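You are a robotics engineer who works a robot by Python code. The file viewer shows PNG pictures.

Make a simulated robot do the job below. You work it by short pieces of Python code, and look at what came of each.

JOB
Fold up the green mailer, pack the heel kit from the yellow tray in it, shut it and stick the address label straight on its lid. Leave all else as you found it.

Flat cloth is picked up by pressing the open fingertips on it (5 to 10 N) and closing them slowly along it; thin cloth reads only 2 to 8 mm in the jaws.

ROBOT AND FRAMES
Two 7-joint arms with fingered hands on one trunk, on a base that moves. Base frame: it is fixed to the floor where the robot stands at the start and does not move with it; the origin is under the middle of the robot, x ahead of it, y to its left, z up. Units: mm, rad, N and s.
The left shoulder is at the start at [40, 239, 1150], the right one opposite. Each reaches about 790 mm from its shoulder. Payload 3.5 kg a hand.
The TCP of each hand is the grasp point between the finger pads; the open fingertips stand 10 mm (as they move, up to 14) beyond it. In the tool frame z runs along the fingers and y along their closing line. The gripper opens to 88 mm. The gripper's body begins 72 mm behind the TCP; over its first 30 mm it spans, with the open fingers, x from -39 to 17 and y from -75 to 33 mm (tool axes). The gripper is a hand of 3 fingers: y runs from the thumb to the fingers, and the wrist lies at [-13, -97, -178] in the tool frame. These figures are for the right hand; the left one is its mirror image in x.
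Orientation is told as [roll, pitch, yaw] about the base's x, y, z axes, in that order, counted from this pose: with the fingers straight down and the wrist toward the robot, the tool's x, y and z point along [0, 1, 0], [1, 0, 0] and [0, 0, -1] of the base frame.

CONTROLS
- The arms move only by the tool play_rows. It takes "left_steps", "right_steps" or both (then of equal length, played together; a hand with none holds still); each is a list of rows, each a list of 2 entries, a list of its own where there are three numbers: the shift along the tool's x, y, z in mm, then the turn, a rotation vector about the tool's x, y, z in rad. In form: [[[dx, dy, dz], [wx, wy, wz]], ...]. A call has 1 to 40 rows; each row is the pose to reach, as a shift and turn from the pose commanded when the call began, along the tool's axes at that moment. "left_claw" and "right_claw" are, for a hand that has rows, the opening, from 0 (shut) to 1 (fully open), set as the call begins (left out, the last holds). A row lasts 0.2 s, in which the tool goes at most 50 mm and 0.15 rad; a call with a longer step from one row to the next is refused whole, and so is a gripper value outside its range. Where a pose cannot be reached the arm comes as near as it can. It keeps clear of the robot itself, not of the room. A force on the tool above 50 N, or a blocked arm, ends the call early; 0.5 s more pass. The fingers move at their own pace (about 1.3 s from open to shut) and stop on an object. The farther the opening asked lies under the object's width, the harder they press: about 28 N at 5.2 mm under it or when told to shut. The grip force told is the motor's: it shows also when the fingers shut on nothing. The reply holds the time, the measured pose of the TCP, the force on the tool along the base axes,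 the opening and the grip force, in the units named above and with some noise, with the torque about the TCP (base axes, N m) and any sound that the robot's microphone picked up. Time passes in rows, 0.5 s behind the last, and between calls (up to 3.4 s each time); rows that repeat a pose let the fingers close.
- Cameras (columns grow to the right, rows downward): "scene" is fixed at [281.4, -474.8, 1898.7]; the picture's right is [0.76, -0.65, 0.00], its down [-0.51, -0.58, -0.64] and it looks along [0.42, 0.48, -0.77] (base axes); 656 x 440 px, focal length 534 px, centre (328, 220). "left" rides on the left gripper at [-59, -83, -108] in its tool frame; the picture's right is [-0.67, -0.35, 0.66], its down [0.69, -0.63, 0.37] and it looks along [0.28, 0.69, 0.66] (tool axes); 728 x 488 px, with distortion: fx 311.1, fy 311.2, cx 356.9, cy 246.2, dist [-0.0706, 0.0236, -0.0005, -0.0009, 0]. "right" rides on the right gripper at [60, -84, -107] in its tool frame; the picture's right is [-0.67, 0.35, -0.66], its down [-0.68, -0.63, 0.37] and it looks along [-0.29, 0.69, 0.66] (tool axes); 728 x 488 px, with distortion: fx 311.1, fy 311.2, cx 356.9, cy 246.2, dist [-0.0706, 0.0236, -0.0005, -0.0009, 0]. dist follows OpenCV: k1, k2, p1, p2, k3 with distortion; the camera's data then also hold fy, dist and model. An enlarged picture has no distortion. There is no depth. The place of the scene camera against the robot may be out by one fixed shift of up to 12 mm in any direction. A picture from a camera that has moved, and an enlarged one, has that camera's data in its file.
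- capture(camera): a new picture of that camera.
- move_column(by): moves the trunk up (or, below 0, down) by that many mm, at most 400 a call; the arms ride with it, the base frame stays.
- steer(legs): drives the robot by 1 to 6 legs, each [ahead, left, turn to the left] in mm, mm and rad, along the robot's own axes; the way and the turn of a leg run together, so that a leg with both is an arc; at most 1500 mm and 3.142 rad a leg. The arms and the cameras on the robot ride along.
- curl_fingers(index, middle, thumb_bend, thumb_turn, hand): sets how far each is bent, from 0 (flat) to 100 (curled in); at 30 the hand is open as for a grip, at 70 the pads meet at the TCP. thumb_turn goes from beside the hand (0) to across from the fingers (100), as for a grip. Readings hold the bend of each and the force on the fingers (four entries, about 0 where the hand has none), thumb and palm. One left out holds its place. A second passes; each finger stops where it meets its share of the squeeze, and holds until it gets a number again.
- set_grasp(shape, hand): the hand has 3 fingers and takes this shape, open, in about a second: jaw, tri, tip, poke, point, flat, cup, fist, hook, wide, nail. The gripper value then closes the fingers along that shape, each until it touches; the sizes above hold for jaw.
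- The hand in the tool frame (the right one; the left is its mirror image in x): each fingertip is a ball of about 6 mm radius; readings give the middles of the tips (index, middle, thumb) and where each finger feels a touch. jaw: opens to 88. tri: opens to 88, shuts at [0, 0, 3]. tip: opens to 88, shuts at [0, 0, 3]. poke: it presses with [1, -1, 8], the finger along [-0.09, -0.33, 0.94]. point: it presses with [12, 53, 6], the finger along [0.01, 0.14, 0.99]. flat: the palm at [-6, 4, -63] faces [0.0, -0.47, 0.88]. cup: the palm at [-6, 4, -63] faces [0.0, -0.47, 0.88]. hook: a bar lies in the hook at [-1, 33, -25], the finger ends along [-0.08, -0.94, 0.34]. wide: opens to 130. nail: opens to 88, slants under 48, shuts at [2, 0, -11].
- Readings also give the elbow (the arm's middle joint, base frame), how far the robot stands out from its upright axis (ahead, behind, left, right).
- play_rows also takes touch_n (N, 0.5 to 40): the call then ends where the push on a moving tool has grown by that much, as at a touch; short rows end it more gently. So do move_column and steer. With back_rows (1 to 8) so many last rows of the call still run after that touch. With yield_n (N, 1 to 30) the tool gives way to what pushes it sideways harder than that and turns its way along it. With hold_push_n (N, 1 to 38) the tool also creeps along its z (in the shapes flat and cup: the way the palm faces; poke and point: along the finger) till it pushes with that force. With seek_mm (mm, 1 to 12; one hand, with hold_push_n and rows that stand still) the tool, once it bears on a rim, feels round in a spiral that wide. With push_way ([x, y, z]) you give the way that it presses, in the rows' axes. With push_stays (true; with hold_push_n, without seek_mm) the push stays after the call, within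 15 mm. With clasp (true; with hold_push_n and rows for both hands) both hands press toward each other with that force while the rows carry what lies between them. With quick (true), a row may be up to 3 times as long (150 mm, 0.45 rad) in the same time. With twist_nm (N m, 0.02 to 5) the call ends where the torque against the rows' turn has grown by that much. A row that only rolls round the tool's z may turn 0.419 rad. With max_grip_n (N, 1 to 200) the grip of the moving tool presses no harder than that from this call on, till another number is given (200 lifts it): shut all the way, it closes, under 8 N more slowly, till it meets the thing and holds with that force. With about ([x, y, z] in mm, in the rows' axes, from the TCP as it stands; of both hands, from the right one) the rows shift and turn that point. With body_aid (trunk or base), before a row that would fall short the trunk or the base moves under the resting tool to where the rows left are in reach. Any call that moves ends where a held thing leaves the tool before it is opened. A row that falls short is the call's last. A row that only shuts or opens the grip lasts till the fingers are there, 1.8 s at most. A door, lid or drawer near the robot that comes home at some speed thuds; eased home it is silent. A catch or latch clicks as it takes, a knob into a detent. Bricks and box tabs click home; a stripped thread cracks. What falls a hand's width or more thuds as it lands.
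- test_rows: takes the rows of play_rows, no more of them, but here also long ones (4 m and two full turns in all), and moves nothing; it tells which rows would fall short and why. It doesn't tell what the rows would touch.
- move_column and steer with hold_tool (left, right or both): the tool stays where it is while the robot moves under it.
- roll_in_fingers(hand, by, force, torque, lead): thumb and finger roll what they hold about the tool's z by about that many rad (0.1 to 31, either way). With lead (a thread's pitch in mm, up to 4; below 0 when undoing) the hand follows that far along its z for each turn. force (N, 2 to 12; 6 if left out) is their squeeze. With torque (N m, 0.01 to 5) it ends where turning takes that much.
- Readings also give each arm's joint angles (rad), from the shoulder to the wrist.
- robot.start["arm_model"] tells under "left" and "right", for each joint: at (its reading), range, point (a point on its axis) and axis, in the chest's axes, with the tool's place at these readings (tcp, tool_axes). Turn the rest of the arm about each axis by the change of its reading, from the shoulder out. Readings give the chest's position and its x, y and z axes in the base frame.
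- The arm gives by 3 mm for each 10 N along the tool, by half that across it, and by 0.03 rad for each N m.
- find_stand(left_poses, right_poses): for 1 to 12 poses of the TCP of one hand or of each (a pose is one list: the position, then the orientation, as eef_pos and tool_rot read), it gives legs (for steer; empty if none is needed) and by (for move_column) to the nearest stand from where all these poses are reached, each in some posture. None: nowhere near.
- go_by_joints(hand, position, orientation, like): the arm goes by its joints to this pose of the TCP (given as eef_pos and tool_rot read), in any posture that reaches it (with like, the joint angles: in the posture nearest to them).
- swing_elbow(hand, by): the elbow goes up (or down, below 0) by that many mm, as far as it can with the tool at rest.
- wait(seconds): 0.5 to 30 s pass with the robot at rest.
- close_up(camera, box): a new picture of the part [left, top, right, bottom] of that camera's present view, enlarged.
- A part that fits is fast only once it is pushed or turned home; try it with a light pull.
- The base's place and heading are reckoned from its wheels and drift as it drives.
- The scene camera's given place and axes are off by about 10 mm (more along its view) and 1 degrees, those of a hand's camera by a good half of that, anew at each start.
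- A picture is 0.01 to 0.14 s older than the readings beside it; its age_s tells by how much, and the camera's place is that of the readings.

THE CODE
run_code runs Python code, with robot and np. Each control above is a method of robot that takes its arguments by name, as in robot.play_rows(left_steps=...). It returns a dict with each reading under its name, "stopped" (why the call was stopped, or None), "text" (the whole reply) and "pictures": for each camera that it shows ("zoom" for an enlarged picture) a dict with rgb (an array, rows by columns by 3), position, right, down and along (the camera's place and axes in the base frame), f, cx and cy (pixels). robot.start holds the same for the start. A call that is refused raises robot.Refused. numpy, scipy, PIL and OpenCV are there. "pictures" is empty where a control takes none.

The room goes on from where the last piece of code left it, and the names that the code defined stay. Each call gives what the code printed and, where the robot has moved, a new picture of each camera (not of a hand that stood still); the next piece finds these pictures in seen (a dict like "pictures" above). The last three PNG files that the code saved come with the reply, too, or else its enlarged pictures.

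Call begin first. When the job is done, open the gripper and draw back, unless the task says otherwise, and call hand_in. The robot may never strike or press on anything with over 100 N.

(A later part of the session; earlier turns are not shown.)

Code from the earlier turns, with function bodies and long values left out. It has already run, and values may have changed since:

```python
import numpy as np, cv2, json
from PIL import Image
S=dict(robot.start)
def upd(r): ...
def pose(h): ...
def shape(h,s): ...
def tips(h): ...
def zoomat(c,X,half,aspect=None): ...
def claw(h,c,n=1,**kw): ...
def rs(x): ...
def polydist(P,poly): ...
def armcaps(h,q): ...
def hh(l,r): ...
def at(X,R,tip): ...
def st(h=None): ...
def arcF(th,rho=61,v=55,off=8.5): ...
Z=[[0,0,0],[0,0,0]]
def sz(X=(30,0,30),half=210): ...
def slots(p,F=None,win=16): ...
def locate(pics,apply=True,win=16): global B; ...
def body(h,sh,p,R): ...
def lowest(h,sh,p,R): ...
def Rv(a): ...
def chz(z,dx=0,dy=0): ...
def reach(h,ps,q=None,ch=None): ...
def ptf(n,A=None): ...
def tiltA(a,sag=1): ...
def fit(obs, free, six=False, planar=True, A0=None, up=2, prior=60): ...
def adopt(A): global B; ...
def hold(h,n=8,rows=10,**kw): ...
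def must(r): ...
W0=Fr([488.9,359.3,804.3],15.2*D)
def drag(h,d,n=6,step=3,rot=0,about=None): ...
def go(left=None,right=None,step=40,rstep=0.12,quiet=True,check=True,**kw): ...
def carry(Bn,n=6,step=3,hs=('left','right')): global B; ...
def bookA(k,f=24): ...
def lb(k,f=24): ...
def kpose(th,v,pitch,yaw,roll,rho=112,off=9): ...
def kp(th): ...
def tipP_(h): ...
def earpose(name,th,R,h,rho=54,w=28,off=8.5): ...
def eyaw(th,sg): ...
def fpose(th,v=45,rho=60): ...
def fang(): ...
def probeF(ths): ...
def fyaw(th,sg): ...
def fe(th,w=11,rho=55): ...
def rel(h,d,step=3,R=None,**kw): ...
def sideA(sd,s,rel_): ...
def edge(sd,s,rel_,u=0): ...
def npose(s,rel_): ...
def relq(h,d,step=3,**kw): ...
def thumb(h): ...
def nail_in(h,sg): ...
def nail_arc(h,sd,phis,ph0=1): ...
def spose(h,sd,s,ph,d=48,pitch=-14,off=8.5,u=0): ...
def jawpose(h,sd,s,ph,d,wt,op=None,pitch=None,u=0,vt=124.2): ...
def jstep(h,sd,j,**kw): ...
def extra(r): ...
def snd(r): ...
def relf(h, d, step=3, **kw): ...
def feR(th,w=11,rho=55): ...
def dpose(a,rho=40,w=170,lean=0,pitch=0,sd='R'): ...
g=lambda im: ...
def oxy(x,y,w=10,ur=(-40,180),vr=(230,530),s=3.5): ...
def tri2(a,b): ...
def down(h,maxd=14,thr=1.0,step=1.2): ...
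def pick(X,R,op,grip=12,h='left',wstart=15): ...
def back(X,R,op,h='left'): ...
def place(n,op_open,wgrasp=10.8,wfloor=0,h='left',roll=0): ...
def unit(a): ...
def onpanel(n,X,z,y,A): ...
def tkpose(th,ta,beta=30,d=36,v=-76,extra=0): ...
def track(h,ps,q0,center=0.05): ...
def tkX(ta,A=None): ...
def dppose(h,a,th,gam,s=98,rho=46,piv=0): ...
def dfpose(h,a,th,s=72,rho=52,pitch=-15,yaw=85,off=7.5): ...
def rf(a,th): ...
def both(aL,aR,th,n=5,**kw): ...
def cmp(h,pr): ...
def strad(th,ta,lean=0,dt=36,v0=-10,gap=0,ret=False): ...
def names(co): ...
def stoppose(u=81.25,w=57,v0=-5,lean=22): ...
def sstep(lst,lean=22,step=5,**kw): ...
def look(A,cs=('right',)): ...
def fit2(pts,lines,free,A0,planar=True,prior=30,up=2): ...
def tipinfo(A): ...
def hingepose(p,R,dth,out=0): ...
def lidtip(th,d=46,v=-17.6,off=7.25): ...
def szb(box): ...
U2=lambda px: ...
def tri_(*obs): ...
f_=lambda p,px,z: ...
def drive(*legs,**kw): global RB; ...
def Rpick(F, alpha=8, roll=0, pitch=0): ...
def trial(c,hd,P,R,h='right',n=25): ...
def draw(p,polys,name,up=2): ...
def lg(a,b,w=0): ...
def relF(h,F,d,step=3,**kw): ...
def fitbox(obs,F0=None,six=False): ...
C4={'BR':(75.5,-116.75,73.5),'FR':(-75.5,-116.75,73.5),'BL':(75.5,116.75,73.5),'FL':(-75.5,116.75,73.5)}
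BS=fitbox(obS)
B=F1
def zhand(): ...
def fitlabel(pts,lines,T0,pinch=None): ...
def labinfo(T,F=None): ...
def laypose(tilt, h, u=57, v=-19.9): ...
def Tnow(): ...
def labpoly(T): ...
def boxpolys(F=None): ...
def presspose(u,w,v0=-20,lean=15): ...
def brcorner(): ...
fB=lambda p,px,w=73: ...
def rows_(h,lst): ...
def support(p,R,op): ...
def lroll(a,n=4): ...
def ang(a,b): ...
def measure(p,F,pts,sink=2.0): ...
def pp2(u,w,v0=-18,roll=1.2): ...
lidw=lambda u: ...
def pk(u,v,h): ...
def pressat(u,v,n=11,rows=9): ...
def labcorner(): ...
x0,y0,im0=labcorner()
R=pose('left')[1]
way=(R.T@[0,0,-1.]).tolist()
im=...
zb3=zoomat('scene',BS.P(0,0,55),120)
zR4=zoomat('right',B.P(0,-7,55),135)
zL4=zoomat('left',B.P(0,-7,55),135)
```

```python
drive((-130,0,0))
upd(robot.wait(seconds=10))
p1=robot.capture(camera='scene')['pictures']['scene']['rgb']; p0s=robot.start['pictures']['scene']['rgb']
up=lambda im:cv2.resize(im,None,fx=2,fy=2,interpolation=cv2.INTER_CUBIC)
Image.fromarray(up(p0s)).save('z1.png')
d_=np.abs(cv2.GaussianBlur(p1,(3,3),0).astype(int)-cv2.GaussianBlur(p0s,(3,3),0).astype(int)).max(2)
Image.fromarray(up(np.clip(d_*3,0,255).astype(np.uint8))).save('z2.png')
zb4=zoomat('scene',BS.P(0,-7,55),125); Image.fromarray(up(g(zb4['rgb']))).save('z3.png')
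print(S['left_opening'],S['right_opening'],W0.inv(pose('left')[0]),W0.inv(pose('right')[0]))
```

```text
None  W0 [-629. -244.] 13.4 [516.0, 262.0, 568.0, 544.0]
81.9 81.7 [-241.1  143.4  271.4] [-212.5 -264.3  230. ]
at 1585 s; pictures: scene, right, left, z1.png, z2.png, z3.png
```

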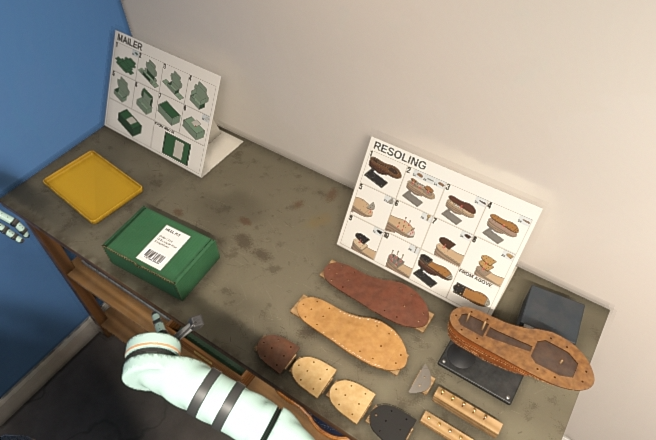

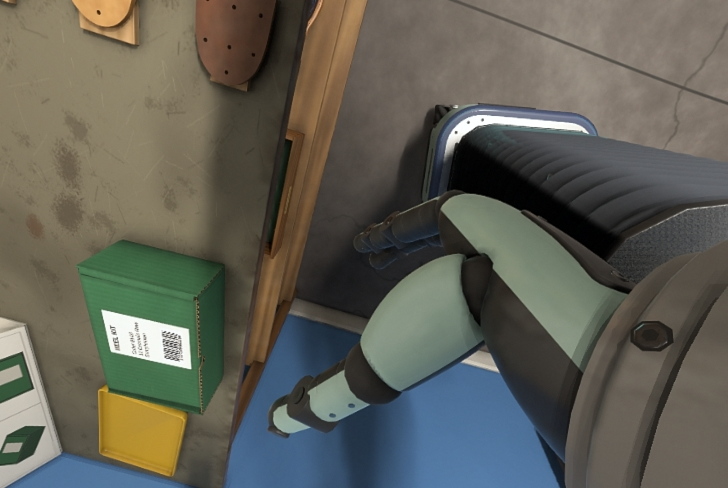

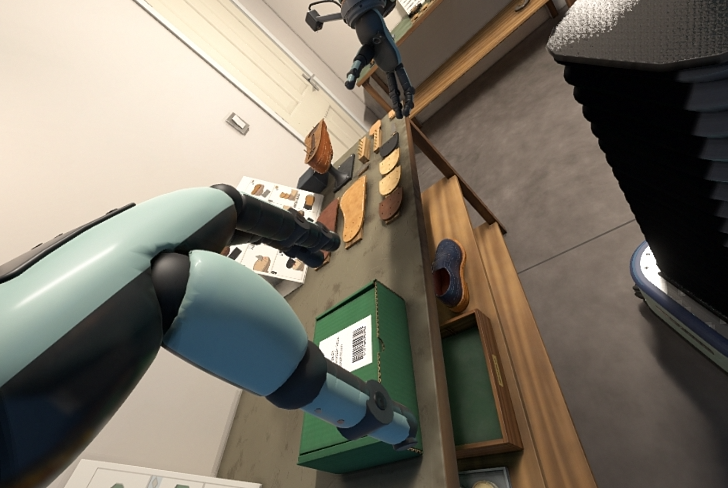

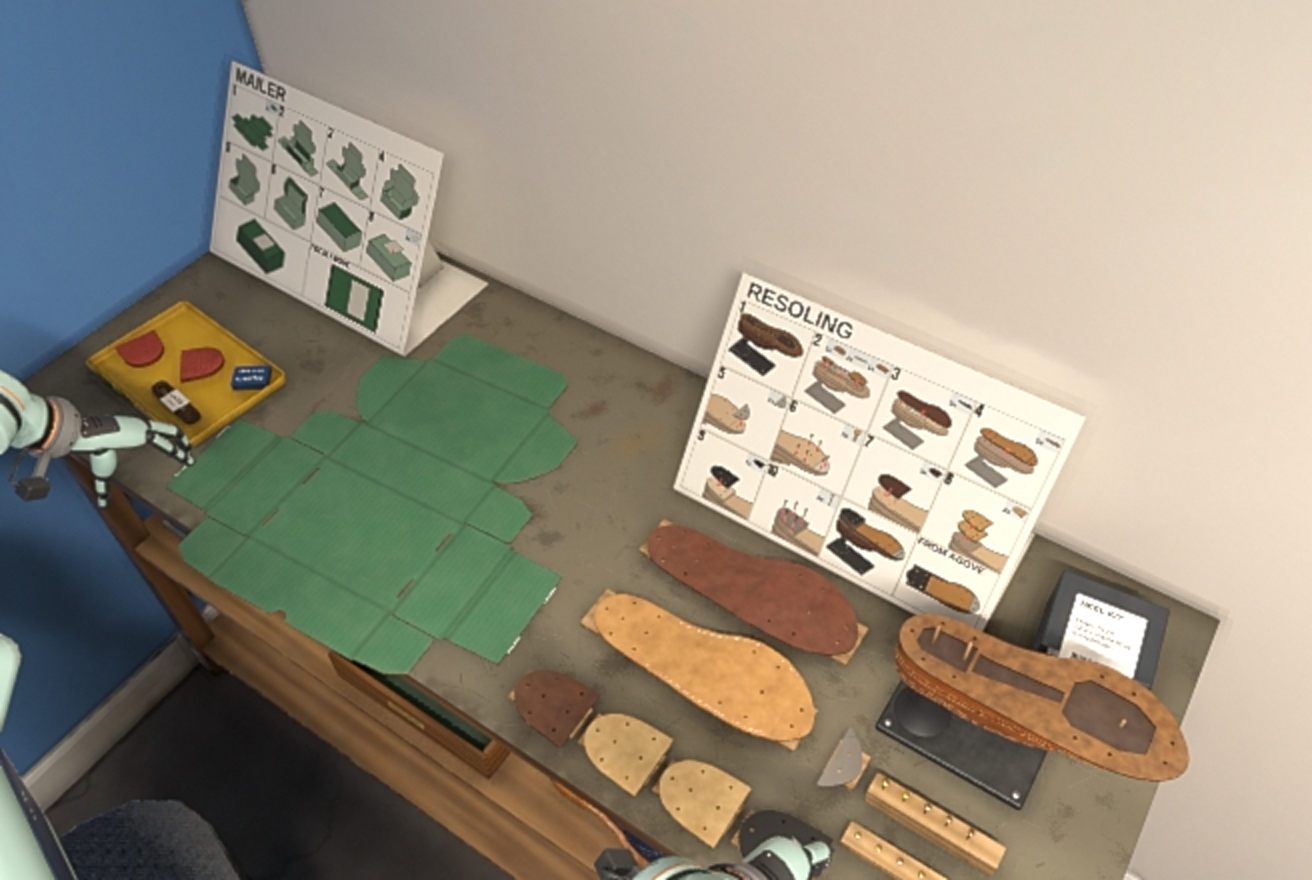

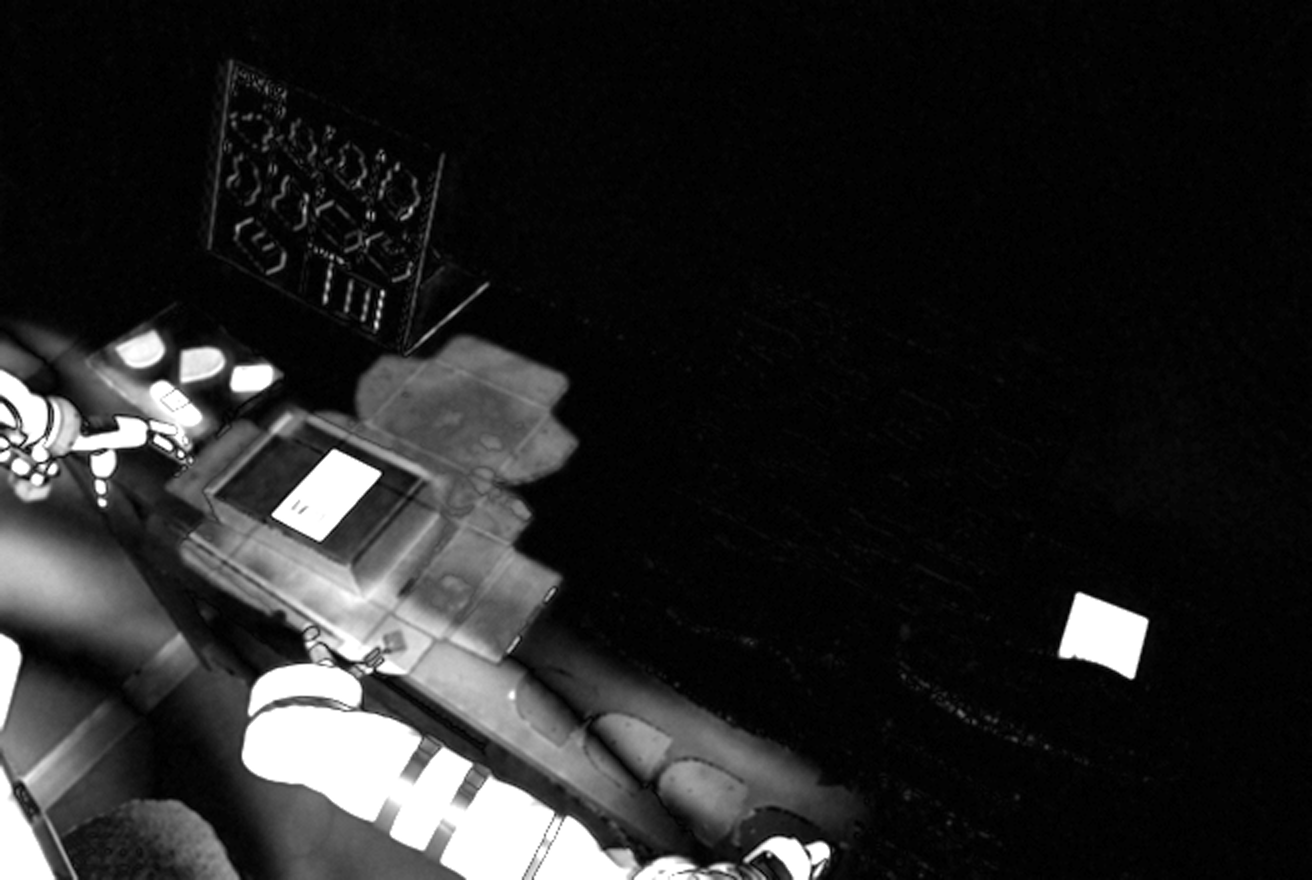

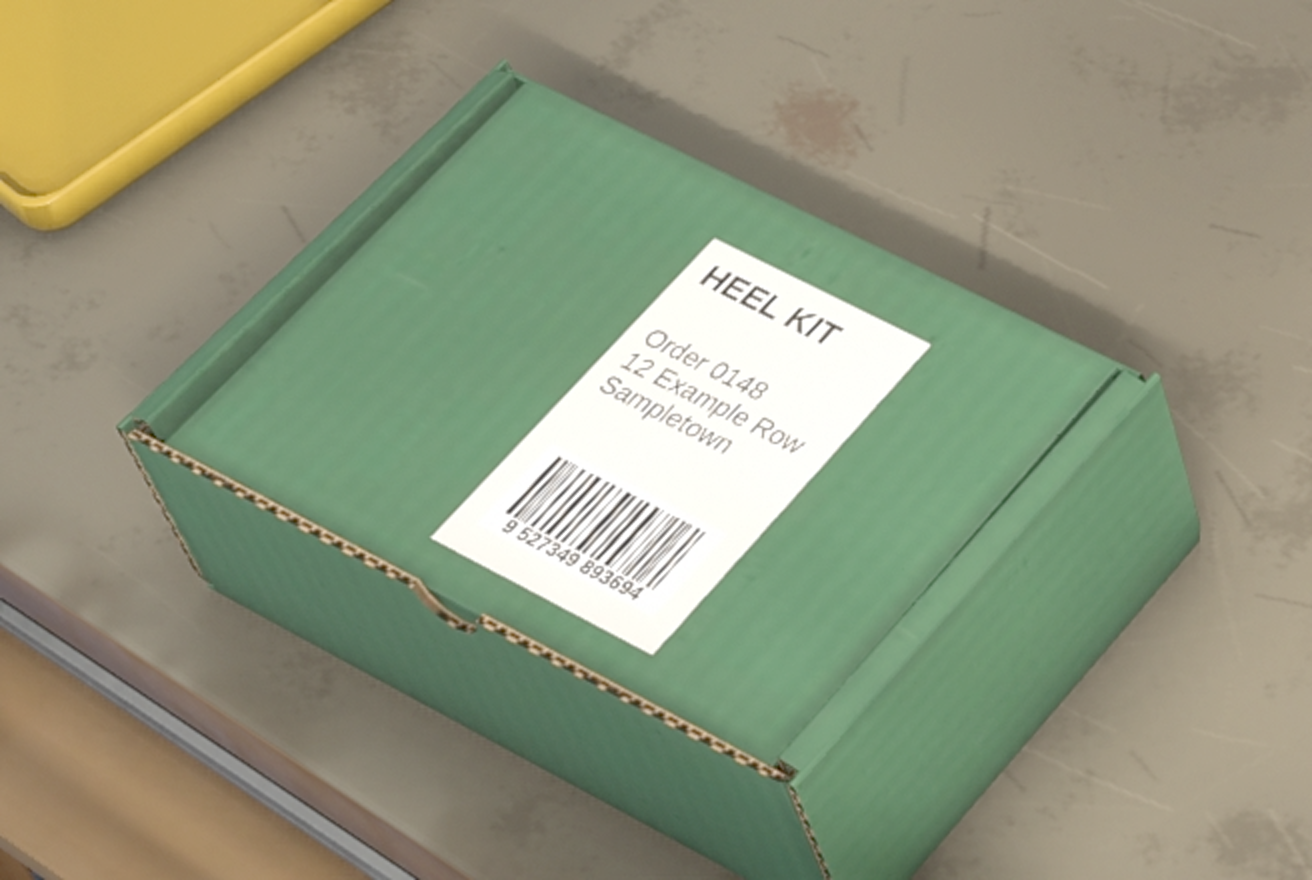

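```python
Fs=fitbox([(zb4,C4['BL'],(505,60)),(zb4,C4['BR'],(1157,375)),(zb4,C4['FL'],(118,430)),(zb4,C4['FR'],(795,787))],F0=BS)
measure(zb4,Fs,{'BL':(714,237),'BR':(932,344),'FR':(654,655),'FL':(430,539)},2)
gr=lambda im,b:cv2.cvtColor(im,cv2.COLOR_RGB2GRAY)[b[1]:b[3],b[0]:b[2]].astype(np.float32)
for n,b in (('MAILER card',(120,60,205,150)),('RESOLING card',(380,180,480,260))):
    s_,_=cv2.phaseCorrelate(gr(p0s,b),gr(p1,b),cv2.createHanningWindow((b[2]-b[0],b[3]-b[1]),cv2.CV_32F)); print(n,np.round(s_,2),'px ~',round(float(np.hypot(*s_))*1550/534,1),'mm')
```

```text
[ 0.  -7.   0.1] [-0.7  0.1  1.1 -0.1  0.  -0.4 -0.4  0.3]
centre [ -3.1 -17.6] size 114.3 76.9 yaw long -0.2 yaw short 0.04
MAILER card [-0.6 -0.4] px ~ 2.0 mm
RESOLING card [-0.  0.] px ~ 0.1 mm
at 1585 s; pictures: none, as the robot has not moved
```

Request:
hand_in()

```text
Handed in.
```

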